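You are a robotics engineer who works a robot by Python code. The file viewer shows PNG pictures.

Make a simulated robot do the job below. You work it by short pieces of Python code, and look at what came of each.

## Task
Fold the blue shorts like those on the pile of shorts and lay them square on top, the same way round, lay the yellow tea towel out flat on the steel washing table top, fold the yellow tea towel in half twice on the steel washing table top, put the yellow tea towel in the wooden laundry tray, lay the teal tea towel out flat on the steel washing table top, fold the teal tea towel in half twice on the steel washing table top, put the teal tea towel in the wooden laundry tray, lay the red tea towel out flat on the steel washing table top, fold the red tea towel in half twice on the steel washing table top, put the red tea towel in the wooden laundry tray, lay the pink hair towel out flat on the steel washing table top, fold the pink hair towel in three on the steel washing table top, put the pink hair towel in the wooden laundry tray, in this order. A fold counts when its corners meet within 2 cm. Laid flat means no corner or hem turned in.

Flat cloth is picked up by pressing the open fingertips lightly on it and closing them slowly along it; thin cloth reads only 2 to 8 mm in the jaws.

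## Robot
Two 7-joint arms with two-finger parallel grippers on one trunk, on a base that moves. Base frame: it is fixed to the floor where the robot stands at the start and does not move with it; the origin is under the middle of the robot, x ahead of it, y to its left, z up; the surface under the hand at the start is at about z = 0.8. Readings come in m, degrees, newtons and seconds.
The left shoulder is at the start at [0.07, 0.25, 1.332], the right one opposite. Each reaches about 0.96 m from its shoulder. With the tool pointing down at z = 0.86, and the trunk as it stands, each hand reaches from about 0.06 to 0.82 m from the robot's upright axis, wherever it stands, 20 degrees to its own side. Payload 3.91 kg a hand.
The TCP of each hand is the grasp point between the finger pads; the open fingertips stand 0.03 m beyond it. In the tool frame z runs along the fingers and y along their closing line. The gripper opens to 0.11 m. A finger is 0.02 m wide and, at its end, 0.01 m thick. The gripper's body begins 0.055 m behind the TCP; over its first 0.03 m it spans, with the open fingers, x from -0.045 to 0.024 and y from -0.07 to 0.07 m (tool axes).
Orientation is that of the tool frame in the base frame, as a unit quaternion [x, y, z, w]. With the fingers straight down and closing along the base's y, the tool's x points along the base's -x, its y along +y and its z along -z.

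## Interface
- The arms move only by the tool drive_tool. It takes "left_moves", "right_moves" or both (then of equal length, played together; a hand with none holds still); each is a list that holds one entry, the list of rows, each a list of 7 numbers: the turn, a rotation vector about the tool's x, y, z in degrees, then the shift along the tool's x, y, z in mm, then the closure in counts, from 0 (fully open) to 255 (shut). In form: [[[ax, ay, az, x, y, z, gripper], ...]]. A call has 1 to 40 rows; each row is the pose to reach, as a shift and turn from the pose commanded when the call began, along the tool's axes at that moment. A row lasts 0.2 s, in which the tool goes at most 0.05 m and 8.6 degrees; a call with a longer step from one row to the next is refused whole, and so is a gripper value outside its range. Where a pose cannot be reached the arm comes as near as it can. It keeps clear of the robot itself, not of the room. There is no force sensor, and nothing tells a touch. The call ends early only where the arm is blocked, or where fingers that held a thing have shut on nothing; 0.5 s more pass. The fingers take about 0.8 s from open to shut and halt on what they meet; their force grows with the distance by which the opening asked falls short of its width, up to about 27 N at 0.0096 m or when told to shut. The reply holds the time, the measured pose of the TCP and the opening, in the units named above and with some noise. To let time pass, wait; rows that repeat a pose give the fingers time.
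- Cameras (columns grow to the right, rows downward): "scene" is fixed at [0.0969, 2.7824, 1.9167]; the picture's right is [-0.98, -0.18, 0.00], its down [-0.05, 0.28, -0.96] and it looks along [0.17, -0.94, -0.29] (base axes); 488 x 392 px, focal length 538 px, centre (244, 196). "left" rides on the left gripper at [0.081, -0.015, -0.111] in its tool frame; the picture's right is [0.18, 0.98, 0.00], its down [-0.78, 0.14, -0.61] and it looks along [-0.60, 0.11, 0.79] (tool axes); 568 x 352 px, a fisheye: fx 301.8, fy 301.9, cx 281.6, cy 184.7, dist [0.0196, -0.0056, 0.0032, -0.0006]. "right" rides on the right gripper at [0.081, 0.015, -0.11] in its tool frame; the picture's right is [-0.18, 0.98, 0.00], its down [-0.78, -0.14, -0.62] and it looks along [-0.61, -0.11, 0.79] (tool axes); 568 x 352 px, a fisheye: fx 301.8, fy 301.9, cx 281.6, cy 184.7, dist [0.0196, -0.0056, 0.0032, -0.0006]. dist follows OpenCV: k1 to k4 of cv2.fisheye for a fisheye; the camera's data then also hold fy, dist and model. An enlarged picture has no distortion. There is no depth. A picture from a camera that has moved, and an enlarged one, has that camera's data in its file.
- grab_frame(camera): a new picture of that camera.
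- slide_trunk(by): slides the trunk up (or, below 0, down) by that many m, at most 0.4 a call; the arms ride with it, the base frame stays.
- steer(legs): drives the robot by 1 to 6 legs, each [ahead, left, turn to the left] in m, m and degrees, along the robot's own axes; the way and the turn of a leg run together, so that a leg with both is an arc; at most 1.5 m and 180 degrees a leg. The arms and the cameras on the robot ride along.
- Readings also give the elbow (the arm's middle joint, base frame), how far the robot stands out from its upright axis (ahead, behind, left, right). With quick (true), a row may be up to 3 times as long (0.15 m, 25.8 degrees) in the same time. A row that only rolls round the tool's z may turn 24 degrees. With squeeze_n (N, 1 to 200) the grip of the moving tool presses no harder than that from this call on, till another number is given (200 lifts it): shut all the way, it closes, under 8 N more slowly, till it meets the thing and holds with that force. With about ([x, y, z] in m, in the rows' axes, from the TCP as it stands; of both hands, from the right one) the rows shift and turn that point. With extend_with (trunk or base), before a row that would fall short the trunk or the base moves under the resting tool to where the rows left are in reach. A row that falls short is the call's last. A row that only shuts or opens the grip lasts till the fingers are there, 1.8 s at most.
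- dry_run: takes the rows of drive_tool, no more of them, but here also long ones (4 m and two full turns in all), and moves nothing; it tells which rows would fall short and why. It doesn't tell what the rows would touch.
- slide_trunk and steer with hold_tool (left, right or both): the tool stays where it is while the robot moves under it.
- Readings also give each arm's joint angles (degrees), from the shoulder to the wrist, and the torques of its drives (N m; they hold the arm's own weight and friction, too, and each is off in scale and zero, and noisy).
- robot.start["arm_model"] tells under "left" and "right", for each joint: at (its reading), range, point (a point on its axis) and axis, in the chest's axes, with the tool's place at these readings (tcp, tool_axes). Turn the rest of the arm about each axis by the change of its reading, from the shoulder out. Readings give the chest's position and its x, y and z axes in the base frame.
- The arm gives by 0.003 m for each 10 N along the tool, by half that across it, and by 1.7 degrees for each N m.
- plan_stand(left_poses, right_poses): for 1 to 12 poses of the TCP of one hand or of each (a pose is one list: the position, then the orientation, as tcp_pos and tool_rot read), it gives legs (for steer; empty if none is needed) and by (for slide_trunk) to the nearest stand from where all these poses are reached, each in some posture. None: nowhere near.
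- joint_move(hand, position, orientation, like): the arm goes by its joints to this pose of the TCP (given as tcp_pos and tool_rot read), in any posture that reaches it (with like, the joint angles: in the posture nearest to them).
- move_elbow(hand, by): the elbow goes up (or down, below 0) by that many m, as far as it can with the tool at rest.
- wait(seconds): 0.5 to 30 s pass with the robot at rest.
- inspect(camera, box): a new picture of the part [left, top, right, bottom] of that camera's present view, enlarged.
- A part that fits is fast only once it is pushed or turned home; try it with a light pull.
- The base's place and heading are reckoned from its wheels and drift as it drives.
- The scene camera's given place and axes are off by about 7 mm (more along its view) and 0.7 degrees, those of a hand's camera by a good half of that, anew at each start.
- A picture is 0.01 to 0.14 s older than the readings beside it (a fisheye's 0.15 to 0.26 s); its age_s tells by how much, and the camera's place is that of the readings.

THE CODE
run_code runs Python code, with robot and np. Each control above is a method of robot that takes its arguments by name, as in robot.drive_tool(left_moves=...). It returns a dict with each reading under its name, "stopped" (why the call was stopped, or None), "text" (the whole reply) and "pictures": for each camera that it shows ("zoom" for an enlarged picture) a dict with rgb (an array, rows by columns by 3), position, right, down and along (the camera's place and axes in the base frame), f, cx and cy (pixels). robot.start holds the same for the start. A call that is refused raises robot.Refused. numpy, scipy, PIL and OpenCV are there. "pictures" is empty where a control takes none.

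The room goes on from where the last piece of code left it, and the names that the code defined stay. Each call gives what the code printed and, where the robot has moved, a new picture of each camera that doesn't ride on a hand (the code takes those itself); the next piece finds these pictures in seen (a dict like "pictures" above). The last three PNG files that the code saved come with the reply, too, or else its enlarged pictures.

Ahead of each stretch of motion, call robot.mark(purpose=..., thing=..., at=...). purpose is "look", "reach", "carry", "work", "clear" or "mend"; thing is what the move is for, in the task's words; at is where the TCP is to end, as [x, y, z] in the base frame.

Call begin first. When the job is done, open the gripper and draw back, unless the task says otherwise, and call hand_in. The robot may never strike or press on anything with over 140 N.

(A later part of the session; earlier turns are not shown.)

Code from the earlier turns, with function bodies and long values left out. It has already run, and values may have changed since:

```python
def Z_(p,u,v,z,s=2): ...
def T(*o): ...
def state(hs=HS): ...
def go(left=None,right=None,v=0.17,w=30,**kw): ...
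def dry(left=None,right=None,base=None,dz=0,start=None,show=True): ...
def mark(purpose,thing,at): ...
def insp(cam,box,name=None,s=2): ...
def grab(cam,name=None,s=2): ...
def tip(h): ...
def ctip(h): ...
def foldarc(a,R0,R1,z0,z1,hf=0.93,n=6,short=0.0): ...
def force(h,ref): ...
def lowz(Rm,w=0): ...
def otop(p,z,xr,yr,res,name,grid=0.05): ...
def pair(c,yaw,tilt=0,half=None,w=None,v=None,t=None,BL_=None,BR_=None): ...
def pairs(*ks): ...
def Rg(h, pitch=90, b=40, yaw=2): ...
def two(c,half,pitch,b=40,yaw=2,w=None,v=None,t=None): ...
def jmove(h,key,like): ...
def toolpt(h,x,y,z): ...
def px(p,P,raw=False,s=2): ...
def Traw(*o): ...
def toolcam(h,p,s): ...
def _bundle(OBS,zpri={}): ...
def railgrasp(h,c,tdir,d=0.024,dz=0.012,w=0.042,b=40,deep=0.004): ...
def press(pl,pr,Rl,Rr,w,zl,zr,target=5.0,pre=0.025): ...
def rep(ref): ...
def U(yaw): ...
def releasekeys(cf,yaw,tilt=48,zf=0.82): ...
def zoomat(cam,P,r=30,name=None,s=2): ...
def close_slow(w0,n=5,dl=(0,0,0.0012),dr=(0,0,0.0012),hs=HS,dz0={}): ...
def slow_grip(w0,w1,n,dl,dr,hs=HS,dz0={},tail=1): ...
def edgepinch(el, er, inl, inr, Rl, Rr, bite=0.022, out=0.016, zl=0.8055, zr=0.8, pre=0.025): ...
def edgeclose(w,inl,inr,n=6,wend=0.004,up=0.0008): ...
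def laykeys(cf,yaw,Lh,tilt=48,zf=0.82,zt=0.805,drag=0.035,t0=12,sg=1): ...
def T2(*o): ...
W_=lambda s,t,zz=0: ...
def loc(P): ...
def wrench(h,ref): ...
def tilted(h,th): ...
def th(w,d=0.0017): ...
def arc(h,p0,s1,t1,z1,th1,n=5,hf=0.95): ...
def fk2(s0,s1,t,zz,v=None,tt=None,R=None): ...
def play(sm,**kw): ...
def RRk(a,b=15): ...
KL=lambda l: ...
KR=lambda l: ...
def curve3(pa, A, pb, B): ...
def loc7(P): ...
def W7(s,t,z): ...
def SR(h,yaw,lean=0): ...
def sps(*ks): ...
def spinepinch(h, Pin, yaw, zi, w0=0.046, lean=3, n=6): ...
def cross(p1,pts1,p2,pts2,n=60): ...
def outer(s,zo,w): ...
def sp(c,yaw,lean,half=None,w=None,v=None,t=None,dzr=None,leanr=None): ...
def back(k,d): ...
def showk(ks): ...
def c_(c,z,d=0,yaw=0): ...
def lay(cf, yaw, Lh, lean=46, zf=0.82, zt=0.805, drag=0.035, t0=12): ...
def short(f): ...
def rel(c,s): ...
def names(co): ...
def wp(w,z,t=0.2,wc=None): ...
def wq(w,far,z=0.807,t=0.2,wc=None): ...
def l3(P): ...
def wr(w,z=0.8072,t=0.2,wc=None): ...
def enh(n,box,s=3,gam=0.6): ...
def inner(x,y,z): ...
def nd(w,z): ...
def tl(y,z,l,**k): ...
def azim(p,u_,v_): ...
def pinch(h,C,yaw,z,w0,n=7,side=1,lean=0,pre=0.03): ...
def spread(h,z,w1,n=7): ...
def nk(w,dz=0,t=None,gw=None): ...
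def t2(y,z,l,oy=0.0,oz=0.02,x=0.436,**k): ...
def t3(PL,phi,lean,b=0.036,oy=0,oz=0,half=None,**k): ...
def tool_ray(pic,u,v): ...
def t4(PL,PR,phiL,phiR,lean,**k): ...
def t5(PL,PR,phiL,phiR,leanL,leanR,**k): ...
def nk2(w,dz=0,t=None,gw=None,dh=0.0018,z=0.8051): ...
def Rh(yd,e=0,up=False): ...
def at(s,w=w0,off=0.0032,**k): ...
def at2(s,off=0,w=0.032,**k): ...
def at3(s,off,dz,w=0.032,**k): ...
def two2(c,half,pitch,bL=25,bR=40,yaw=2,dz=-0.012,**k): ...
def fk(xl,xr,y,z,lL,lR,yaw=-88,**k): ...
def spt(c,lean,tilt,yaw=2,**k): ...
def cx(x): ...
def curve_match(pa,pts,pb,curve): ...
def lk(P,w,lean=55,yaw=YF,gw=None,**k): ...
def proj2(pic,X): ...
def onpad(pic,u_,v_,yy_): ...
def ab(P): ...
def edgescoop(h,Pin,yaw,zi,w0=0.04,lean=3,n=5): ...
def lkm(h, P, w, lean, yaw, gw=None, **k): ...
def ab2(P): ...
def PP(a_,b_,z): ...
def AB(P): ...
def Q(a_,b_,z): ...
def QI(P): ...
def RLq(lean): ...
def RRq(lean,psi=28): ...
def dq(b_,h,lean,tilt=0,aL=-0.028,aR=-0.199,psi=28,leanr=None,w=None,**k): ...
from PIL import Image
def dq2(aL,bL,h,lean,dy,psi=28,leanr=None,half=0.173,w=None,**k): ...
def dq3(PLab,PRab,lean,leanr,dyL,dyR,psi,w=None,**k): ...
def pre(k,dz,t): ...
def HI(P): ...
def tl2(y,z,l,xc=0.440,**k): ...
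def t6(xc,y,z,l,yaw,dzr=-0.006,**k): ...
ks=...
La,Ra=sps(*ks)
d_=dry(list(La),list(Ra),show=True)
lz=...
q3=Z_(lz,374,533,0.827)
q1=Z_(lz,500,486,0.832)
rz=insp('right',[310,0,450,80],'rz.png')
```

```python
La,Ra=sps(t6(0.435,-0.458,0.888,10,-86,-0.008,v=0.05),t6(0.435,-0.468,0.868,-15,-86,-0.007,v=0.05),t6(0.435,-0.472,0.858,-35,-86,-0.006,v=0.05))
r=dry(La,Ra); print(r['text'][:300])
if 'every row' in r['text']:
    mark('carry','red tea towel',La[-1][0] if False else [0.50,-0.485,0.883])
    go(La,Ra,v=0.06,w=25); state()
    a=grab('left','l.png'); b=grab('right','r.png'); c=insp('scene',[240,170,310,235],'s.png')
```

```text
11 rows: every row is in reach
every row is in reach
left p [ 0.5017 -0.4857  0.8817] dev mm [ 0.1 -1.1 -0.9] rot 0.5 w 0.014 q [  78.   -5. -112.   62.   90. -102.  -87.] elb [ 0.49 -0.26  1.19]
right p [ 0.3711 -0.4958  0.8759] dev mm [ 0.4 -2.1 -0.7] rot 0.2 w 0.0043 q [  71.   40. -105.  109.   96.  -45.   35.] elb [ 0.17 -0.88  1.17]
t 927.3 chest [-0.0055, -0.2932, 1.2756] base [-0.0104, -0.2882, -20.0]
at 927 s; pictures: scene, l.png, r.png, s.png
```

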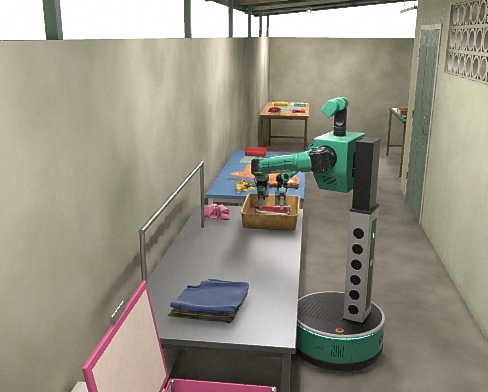

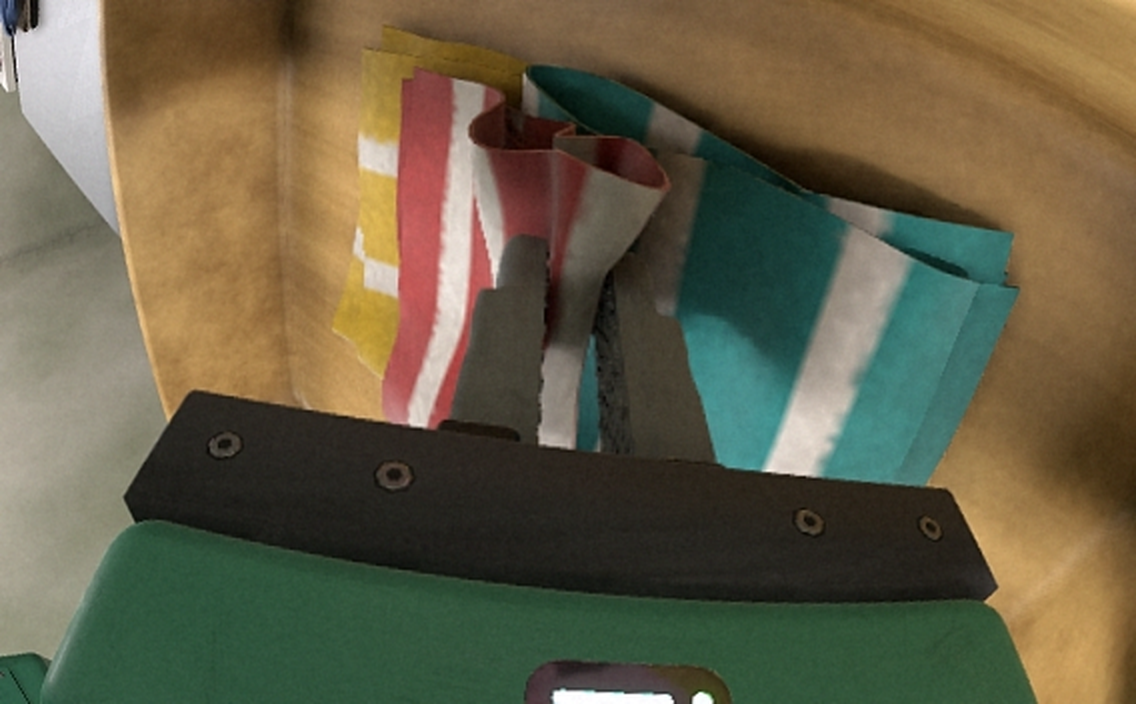

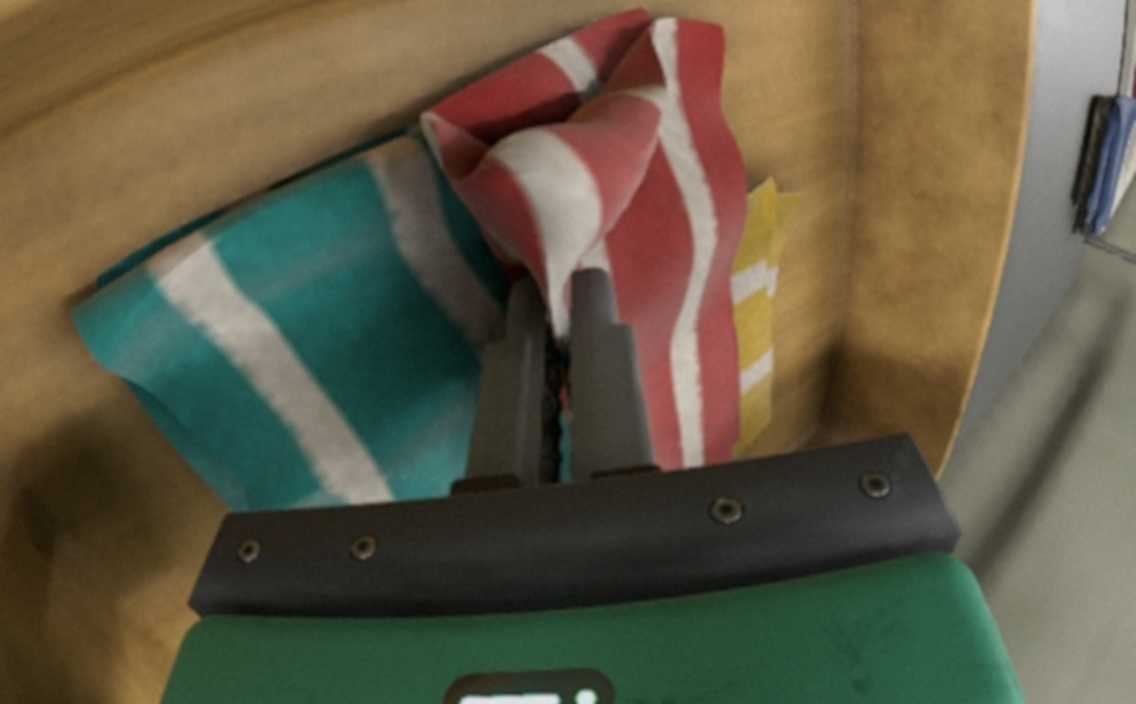

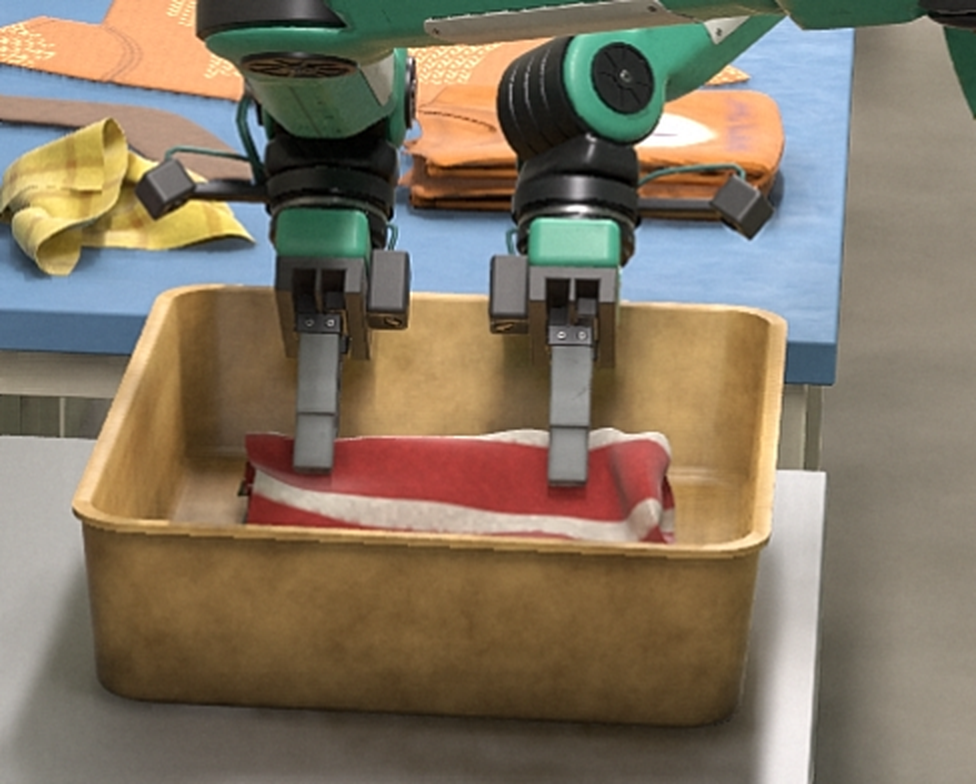

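```python
for z in (0.826,0.832):
    print(z,'L3',Z_(a,401,79,z),'L1',Z_(a,417,69,z))
for z in (0.818,0.826):
    print(z,'A',Z_(b,642,9,z),'B',Z_(b,723,26,z))
az=insp('left',[170,0,350,120],'lz.png'); bz=insp('right',[190,0,400,140],'rz.png')
```

```text
0.826 L3 [ 0.5183 -0.3611  0.826 ] L1 [ 0.5242 -0.369   0.826 ]
0.832 L3 [ 0.5206 -0.3678  0.832 ] L1 [ 0.5263 -0.3753  0.832 ]
0.818 A [ 0.2973 -0.4147  0.818 ] B [ 0.3063 -0.3754  0.818 ]
0.826 A [ 0.2968 -0.4217  0.826 ] B [ 0.3054 -0.3844  0.826 ]
at 927 s; pictures: lz.png, rz.png
```

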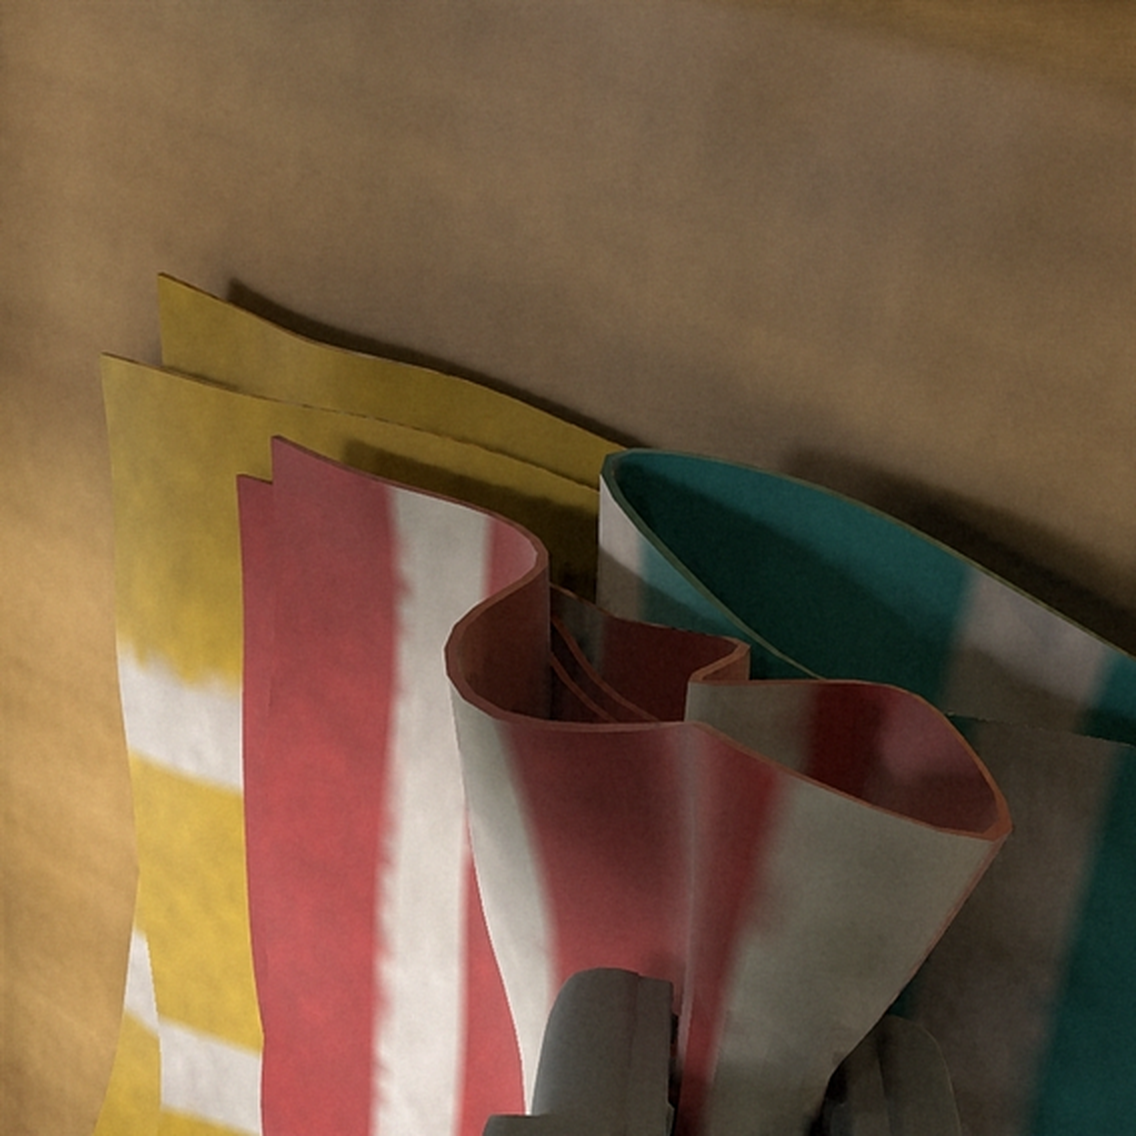

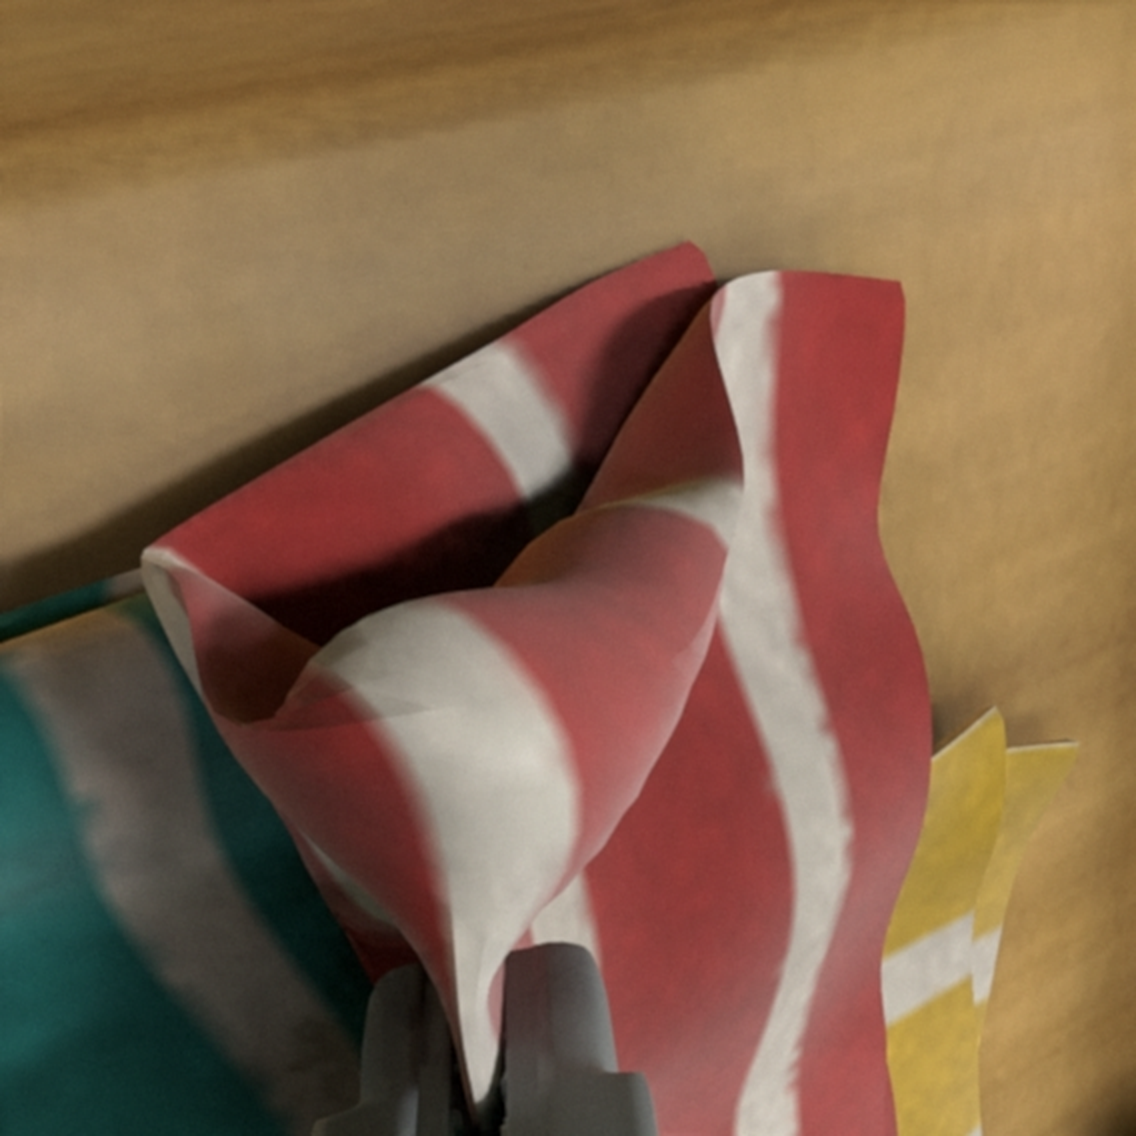

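```python
La,Ra=sps(t6(0.435,-0.486,0.855,-44,-86,-0.005,v=0.03))
r=dry(La,Ra); print(r['text'][:300])
if 'every row' in r['text']:
    mark('carry','red tea towel',[0.50,-0.503,0.877])
    go(La,Ra,v=0.04,w=15); state()
    a=grab('left','l.png'); b=grab('right','r.png'); az=insp('left',[150,0,350,130],'lz.png'); bz=insp('right',[190,0,400,140],'rz.png'); c=insp('scene',[240,170,310,235],'s.png')
```

```text
4 rows: every row is in reach
every row is in reach
left p [ 0.5023 -0.5031  0.876 ] dev mm [ 0.4 -0.9 -0.6] rot 0.2 w 0.014 q [  75.  -13. -114.   47.   91. -109.  -93.] elb [ 0.45 -0.31  1.17]
right p [ 0.3716 -0.5135  0.8714] dev mm [ 0.6 -2.2 -0.2] rot 0.1 w 0.0043 q [  65.   44. -100.  105.  109.  -45.   19.] elb [ 0.14 -0.89  1.15]
t 928.6 chest [-0.0057, -0.2937, 1.2756] base [-0.0104, -0.2882, -20.0]
at 929 s; pictures: scene, lz.png, rz.png, s.png
```

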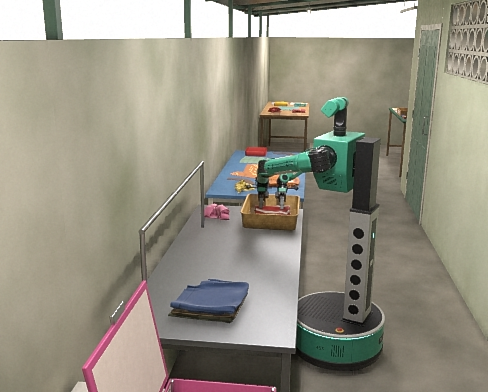

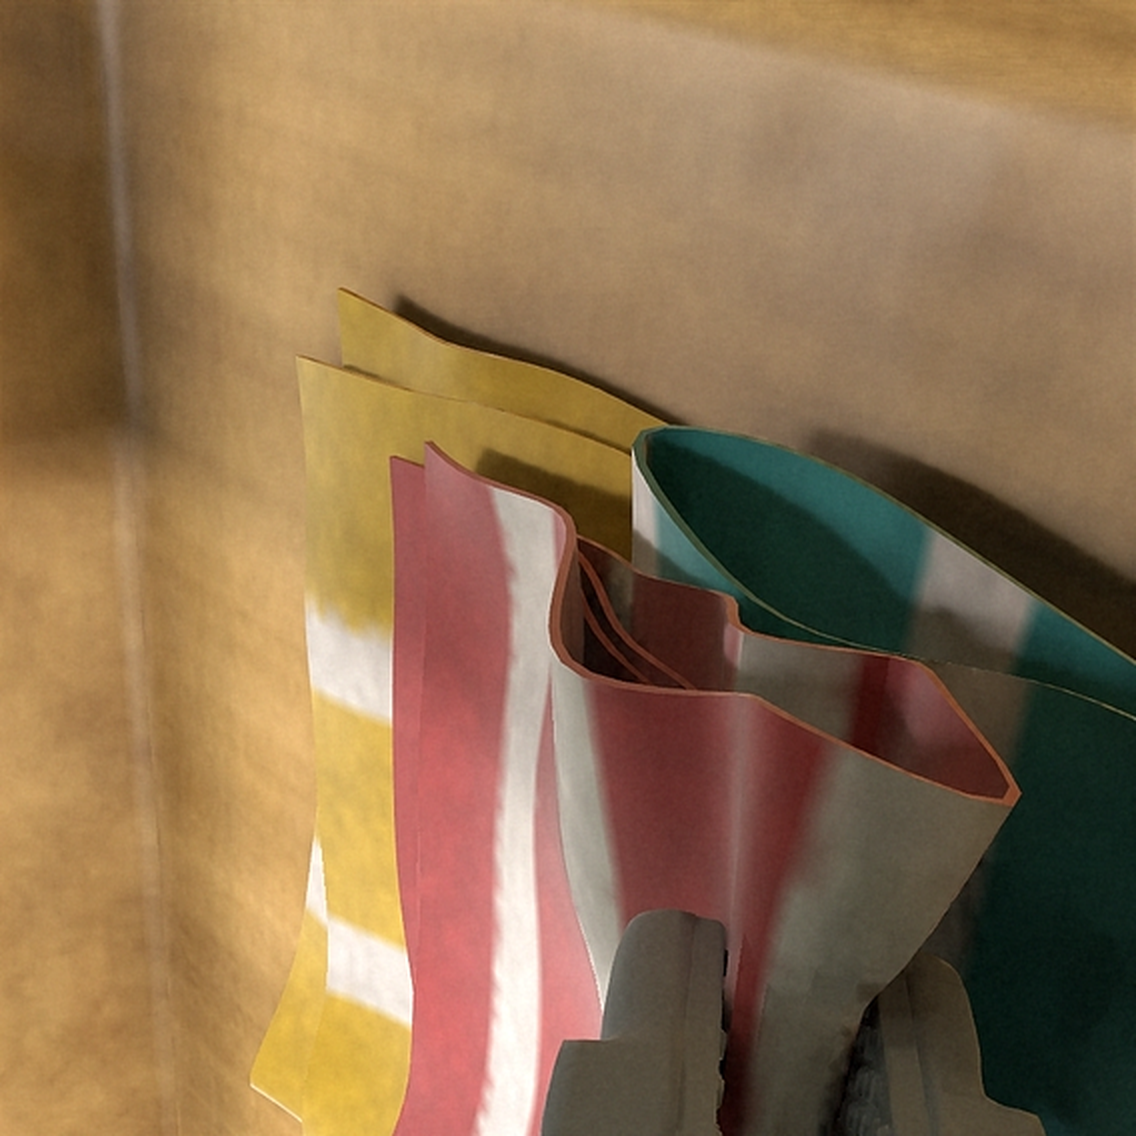

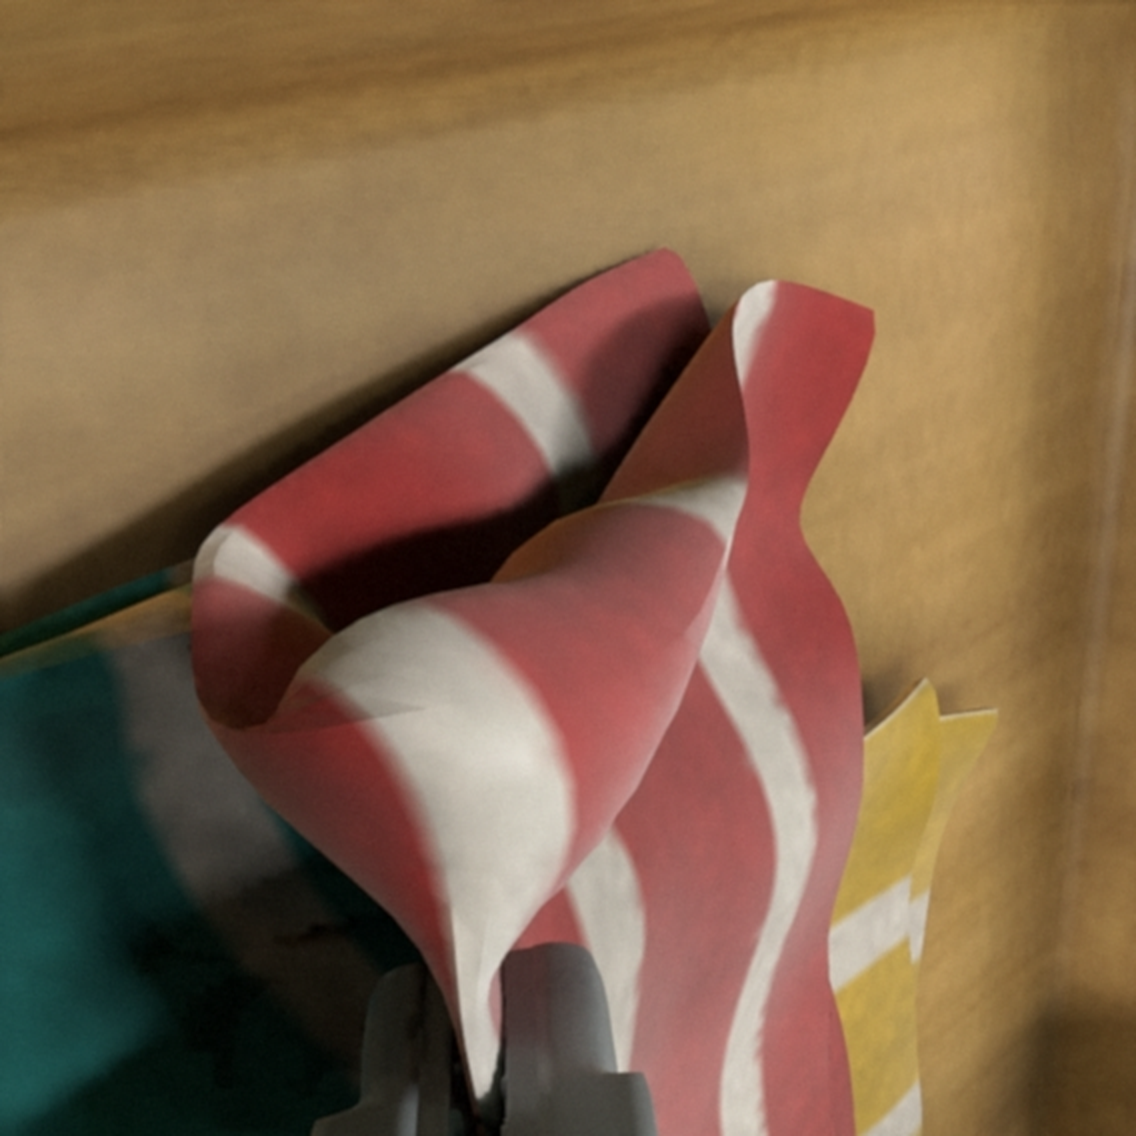

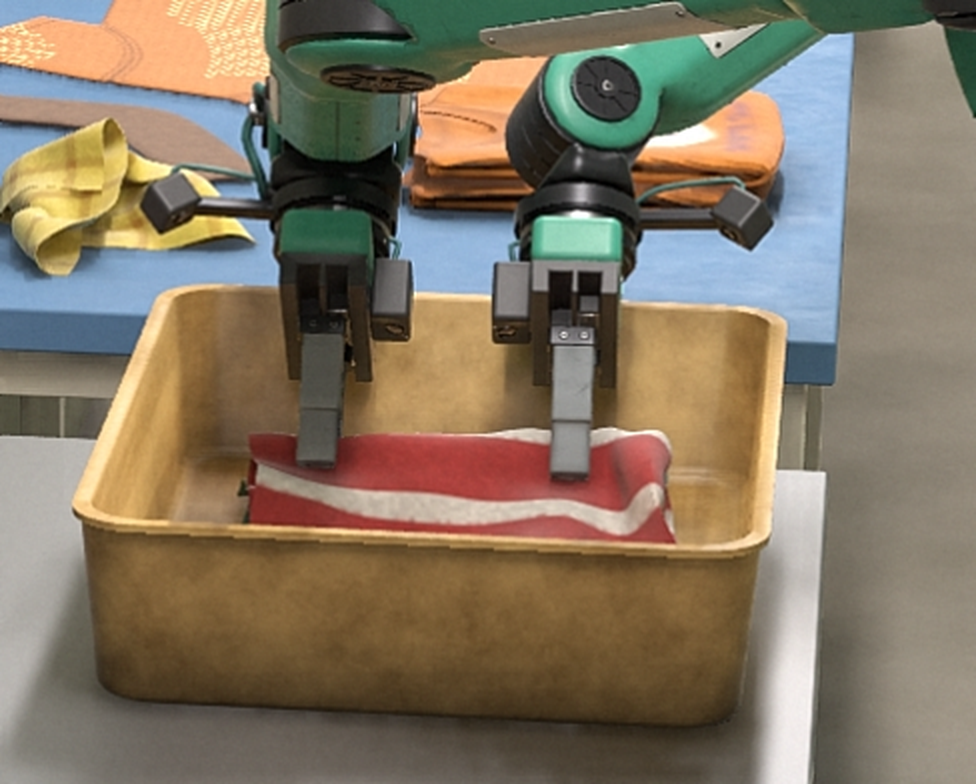

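```python
for z in (0.826,0.832):
    print(z,'L3',Z_(az,392,458,z),'L1',Z_(az,428,441,z))
for z in (0.812,0.818,0.826):
    print(z,'A',Z_(bz,665,250,z),'B',Z_(bz,873,310,z),'s2',Z_(bz,220,530,z),'s1',Z_(bz,490,350,z))
print('yellow',Z_(az,298,356,0.822),Z_(az,341,289,0.818))
print('edge',[np.round(Z_(bz,u_,v_,0.824),3) for u_,v_ in [(800,510),(860,680),(855,850),(830,950),(852,1130)]])
print('spine end', T((bz,380,610),(c,655,432)))
print('bulge',T((bz,745,490),(c,655,487)))
RED_A=(az,bz,a,b)
```

```text
0.826 L3 [ 0.5178 -0.3645  0.826 ] L1 [ 0.5228 -0.373   0.826 ]
0.832 L3 [ 0.5205 -0.3731  0.832 ] L1 [ 0.5253 -0.3812  0.832 ]
0.812 A [ 0.298  -0.4116  0.812 ] B [ 0.3117 -0.3607  0.812 ] s2 [ 0.3165 -0.4926  0.812 ] s1 [ 0.3049 -0.4467  0.812 ]
0.818 A [ 0.2977 -0.4186  0.818 ] B [ 0.3108 -0.3697  0.818 ] s2 [ 0.3154 -0.4964  0.818 ] s1 [ 0.3043 -0.4523  0.818 ]
0.826 A [ 0.2972 -0.428   0.826 ] B [ 0.3097 -0.3818  0.826 ] s2 [ 0.314  -0.5014  0.826 ] s1 [ 0.3035 -0.4598  0.826 ]
yellow [ 0.5226 -0.3322  0.822 ] [ 0.5334 -0.3374  0.818 ]
edge [array([ 0.334, -0.397,  0.824]), array([ 0.365, -0.38 ,  0.824]), array([ 0.396, -0.38 ,  0.824]), array([ 0.413, -0.387,  0.824]), array([ 0.459, -0.378,  0.824])]
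spine end (array([ 0.323 , -0.5145,  0.8699]), [0.0077, 0.0077])
bulge (array([ 0.3221, -0.4548,  0.8597]), [0.0035, 0.0035])
at 929 s; pictures: none, as the robot has not moved
```

```python
k1=t6(0.435,-0.488,0.857,-44,-86,-0.005,w=0.03,t=0.8)
k2=t6(0.435,-0.520,0.880,-40,-86,-0.005,w=0.034,v=0.04)
k3=t6(0.435,-0.525,0.93,-20,-86,-0.005,w=0.034,v=0.09)
La,Ra=sps(k1,k2,k3)
r=dry(La,Ra); print(r['text'][:300])
if 'every row' in r['text']:
    mark('clear','red tea towel',[0.50,-0.53,0.958])
    go(La,Ra,v=0.08,w=25); state()
    a=grab('left','l.png'); b=grab('right','r.png'); c=insp('scene',[240,170,310,235],'s.png')
```

```text
13 rows: every row is in reach
every row is in reach
left p [ 0.5013 -0.5319  0.9582] dev mm [ 0.1 -1.3  0. ] rot 0.4 w 0.0328 q [  85.   -2. -105.   70.   92.  -94.  -84.] elb [ 0.5  -0.24  1.24]
right p [ 0.3714 -0.5426  0.9525] dev mm [ 1.1 -2.8 -0.7] rot 0.2 w 0.0328 q [  84.   43. -107.  117.   90.  -58.   48.] elb [ 0.17 -0.9   1.24]
t 932.6 chest [-0.0052, -0.2928, 1.277] base [-0.0104, -0.2882, -20.0]
at 933 s; pictures: scene, l.png, r.png, s.png
```

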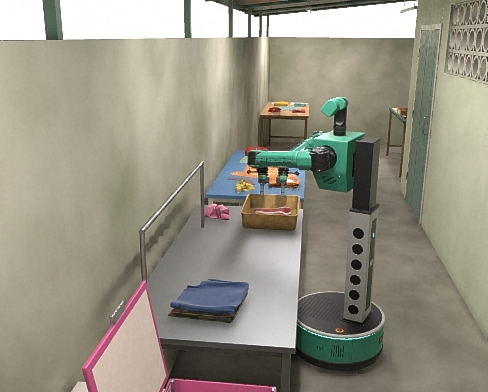

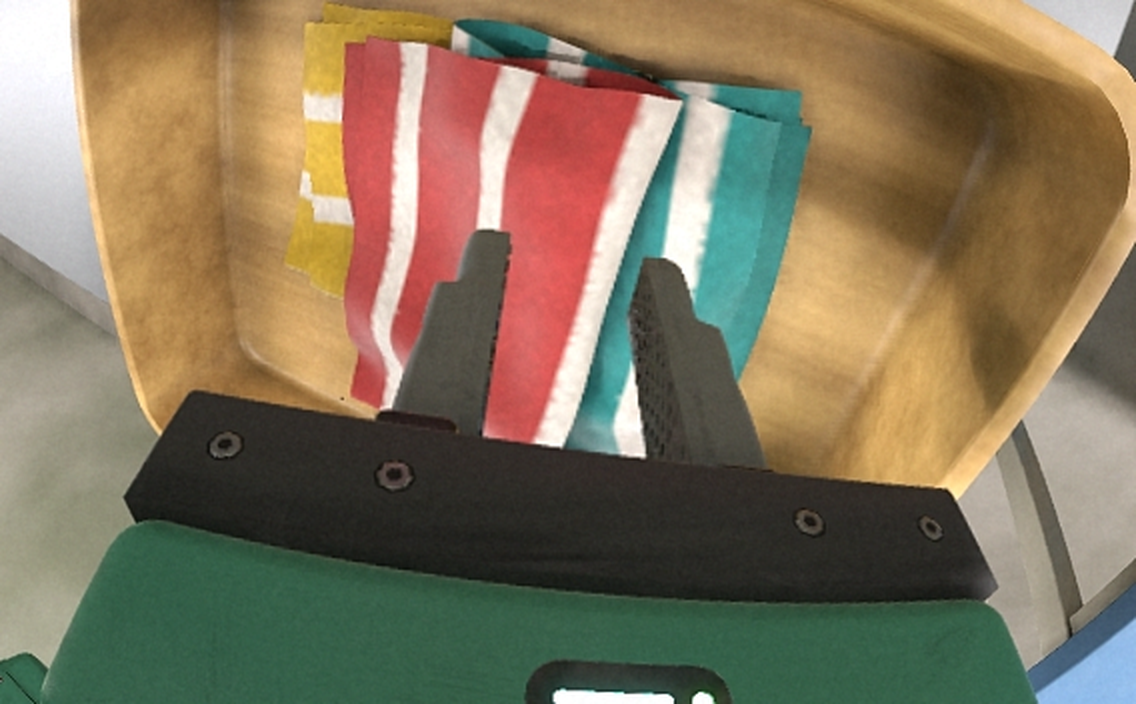

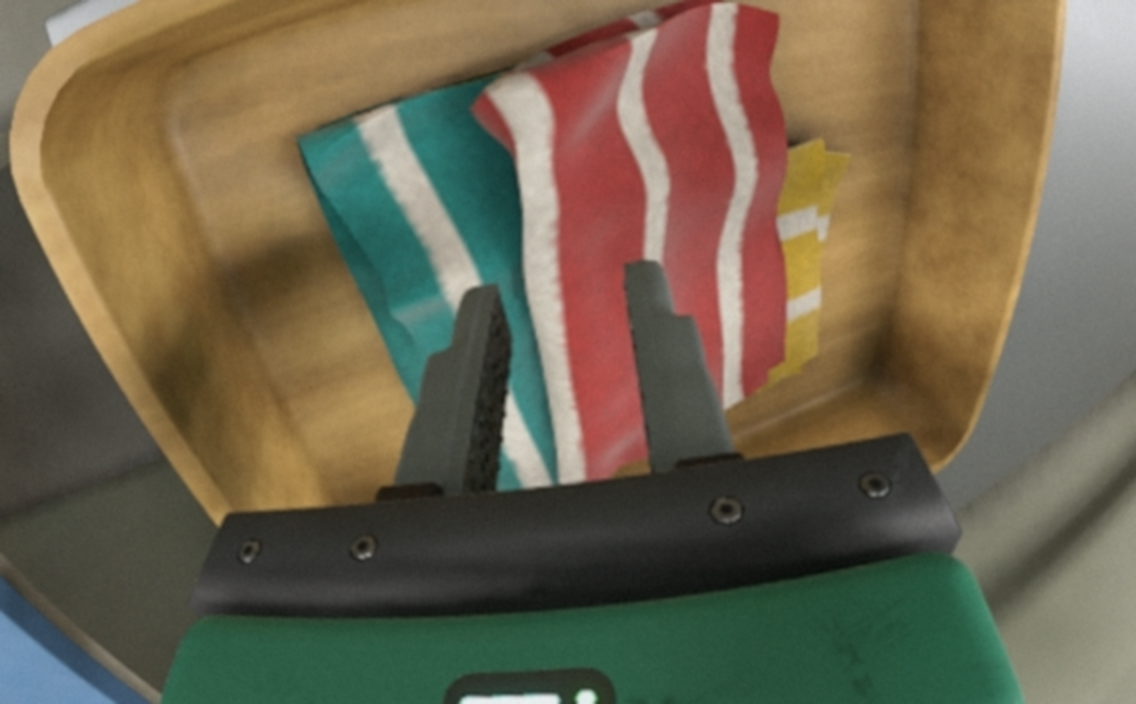

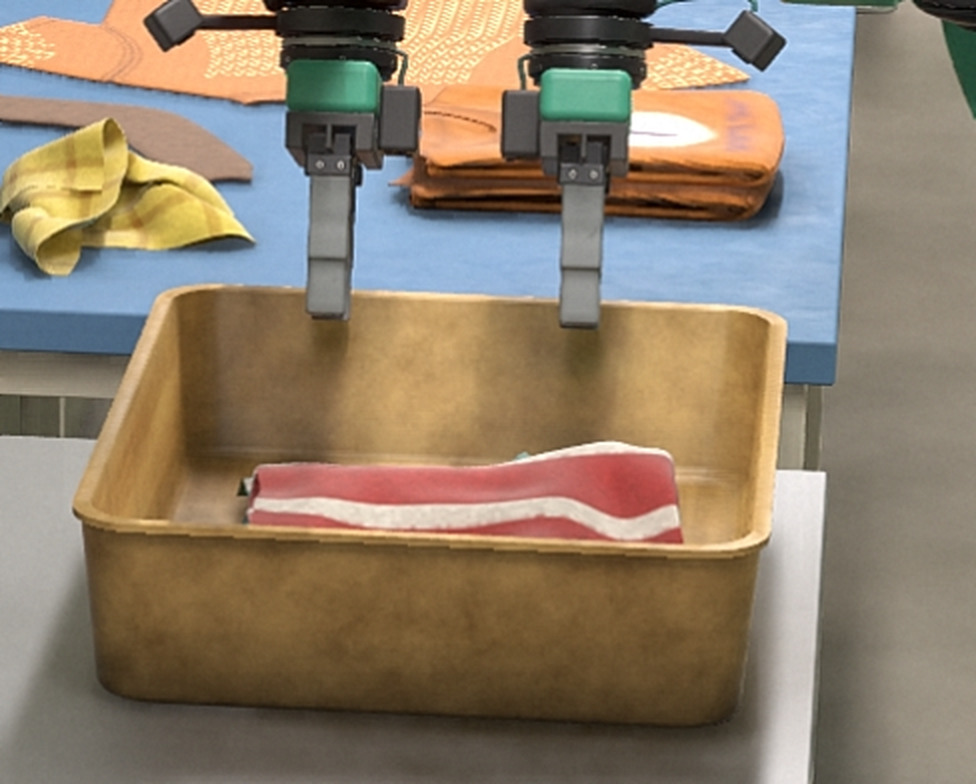

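```python
RB_=(a,b)
az=insp('left',[140,0,290,75],'lz.png'); bz=insp('right',[220,0,420,100],'rz.png'); bz2=insp('right',[340,140,430,230],'rz2.png')
```

```text
at 933 s; pictures: lz.png, rz.png, rz2.png
```

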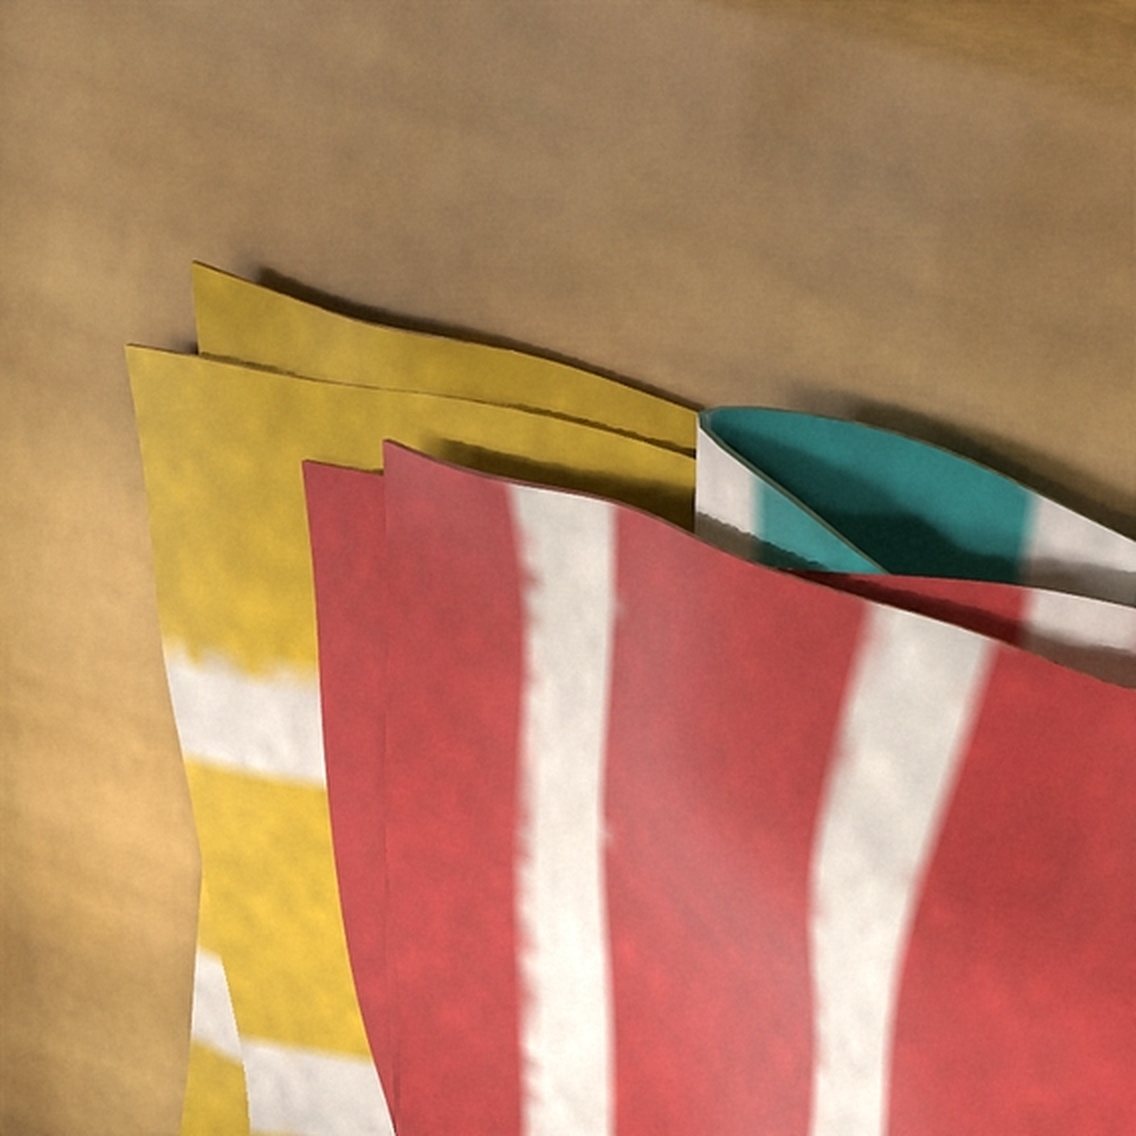

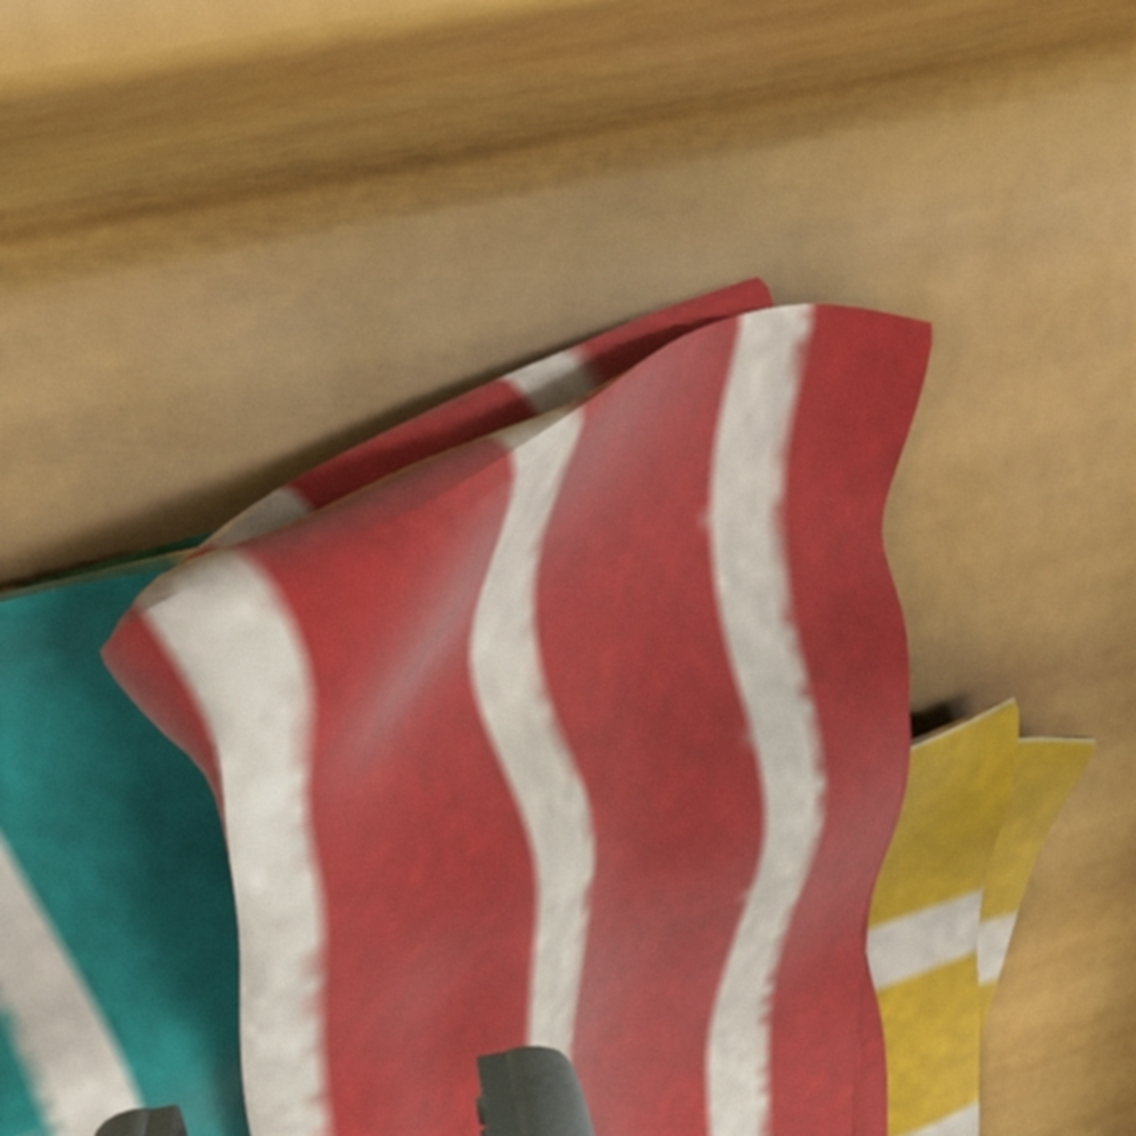

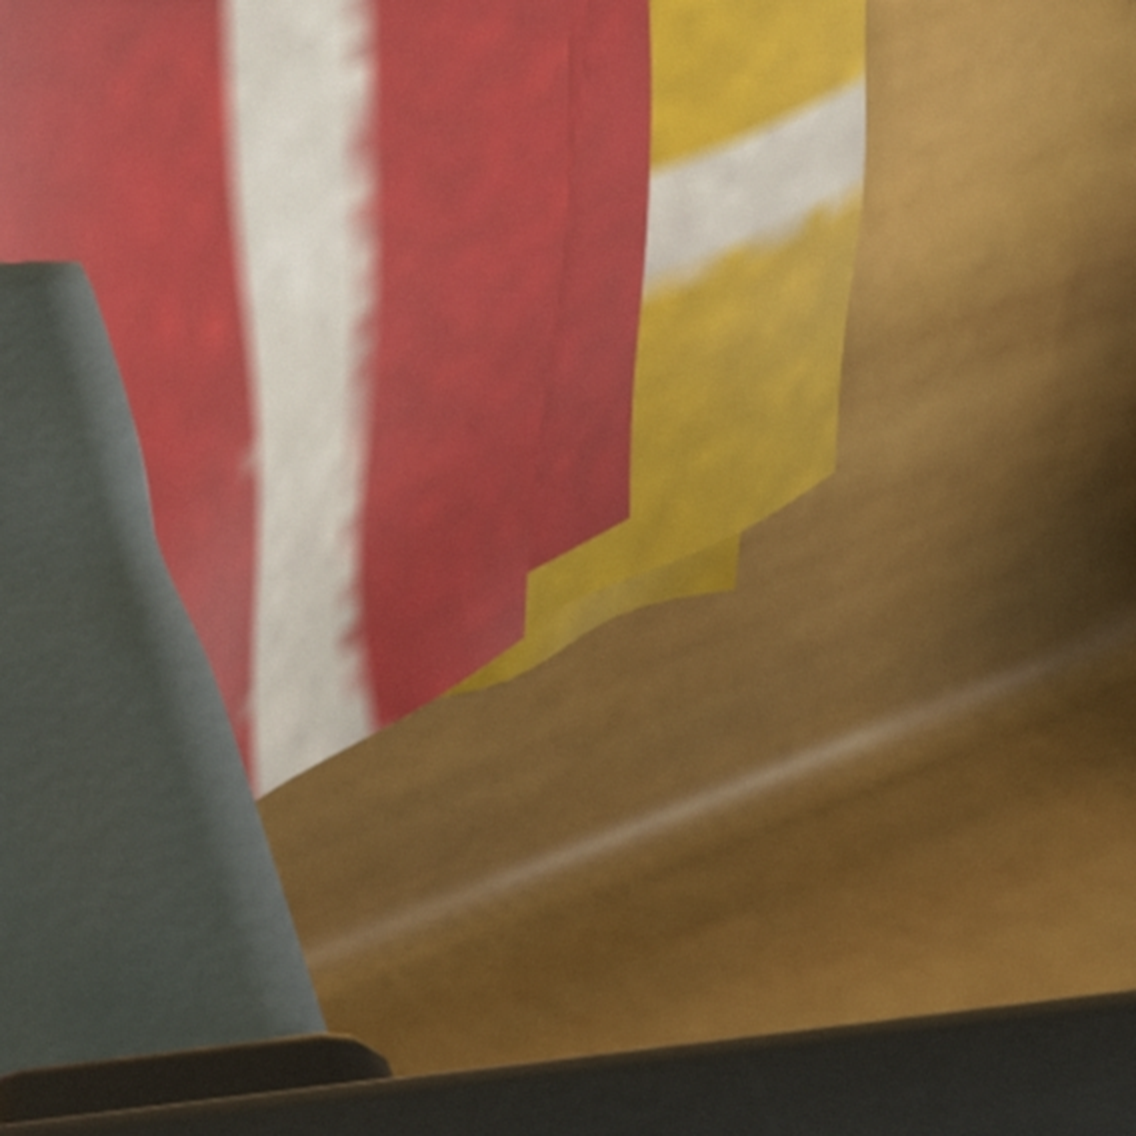

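```python
print('L3',T((az,304,461),(bz2,630,518)),T((az,304,461),(bz2,630,518),(RED_A[0],392,458)))
print('L1',T((az,386,440),(bz2,524,639)))
print('Y1',T((az,127,345),(bz2,834,470)),'Y2',T((az,193,262),(bz2,736,589)))
print('A',T((bz,757,279),(RED_A[1],665,250)),Z_(bz,757,279,0.815))
print('B',T((bz,932,324),(a,351,399)),Z_(bz,932,324,0.82))
az2=insp('left',[150,150,220,220],'lz2.png')
```

```text
L3 (array([ 0.5168, -0.3617,  0.8233]), [0.0014, 0.0014]) (array([ 0.5168, -0.3617,  0.8236]), [0.0013, 0.0016, 0.0004])
L1 (array([ 0.5239, -0.3783,  0.8286]), [0.0014, 0.0014])
Y1 (array([ 0.5224, -0.3317,  0.8207]), [0.0016, 0.0016]) Y2 (array([ 0.5347, -0.3436,  0.8214]), [0.0015, 0.0015])
A (array([ 0.2984, -0.4053,  0.8066]), [0.0001, 0.0001]) [ 0.2982 -0.4108  0.815 ]
B (array([ 0.3068, -0.3881,  0.8335]), [0.0014, 0.0014]) [ 0.308  -0.3791  0.82  ]
at 933 s; pictures: lz2.png
```

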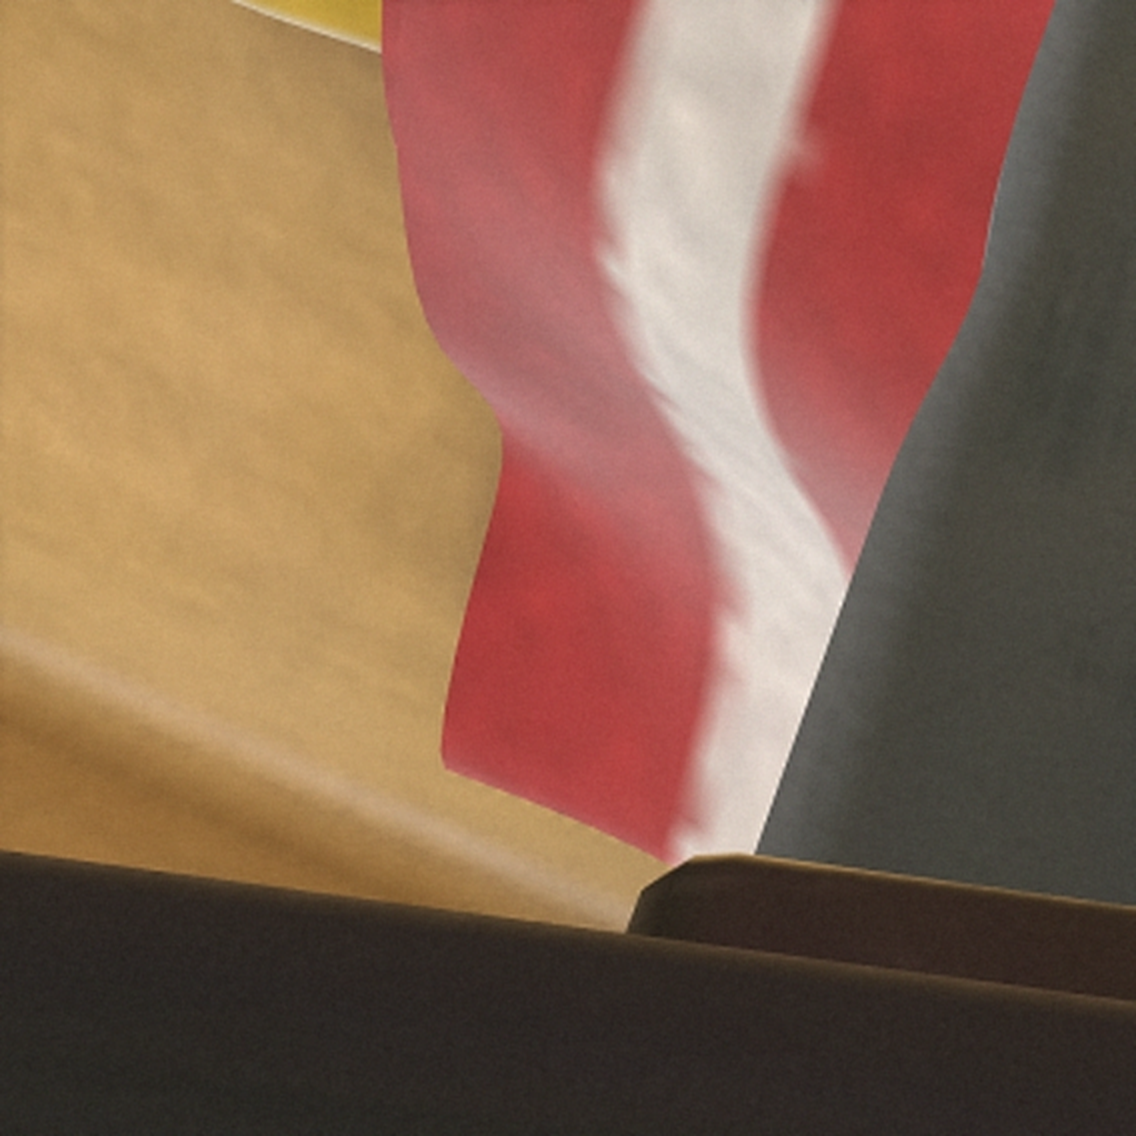

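```python
az3=insp('left',[220,0,360,75],'lz.png')
def enh(p,box,name,g=0.55,s=2):
    im=Image.fromarray(p['rgb']); 
    im=im.resize((im.width*s,im.height*s),Image.LANCZOS).crop(box)
    A_=(np.asarray(im)/255.)**g
    im=Image.fromarray((A_*255).astype('uint8')); k=1100/im.width
    im.resize((1100,int(im.height*k)),Image.LANCZOS).save(name)
enh(RED_A[0],(380,400,1040,850),'e1.png')
print(az3['rgb'].shape, az3['position'])
```

```text
(568, 568, 3) [ 0.589  -0.5572  1.0675]
at 933 s; pictures: lz.png, e1.png
```

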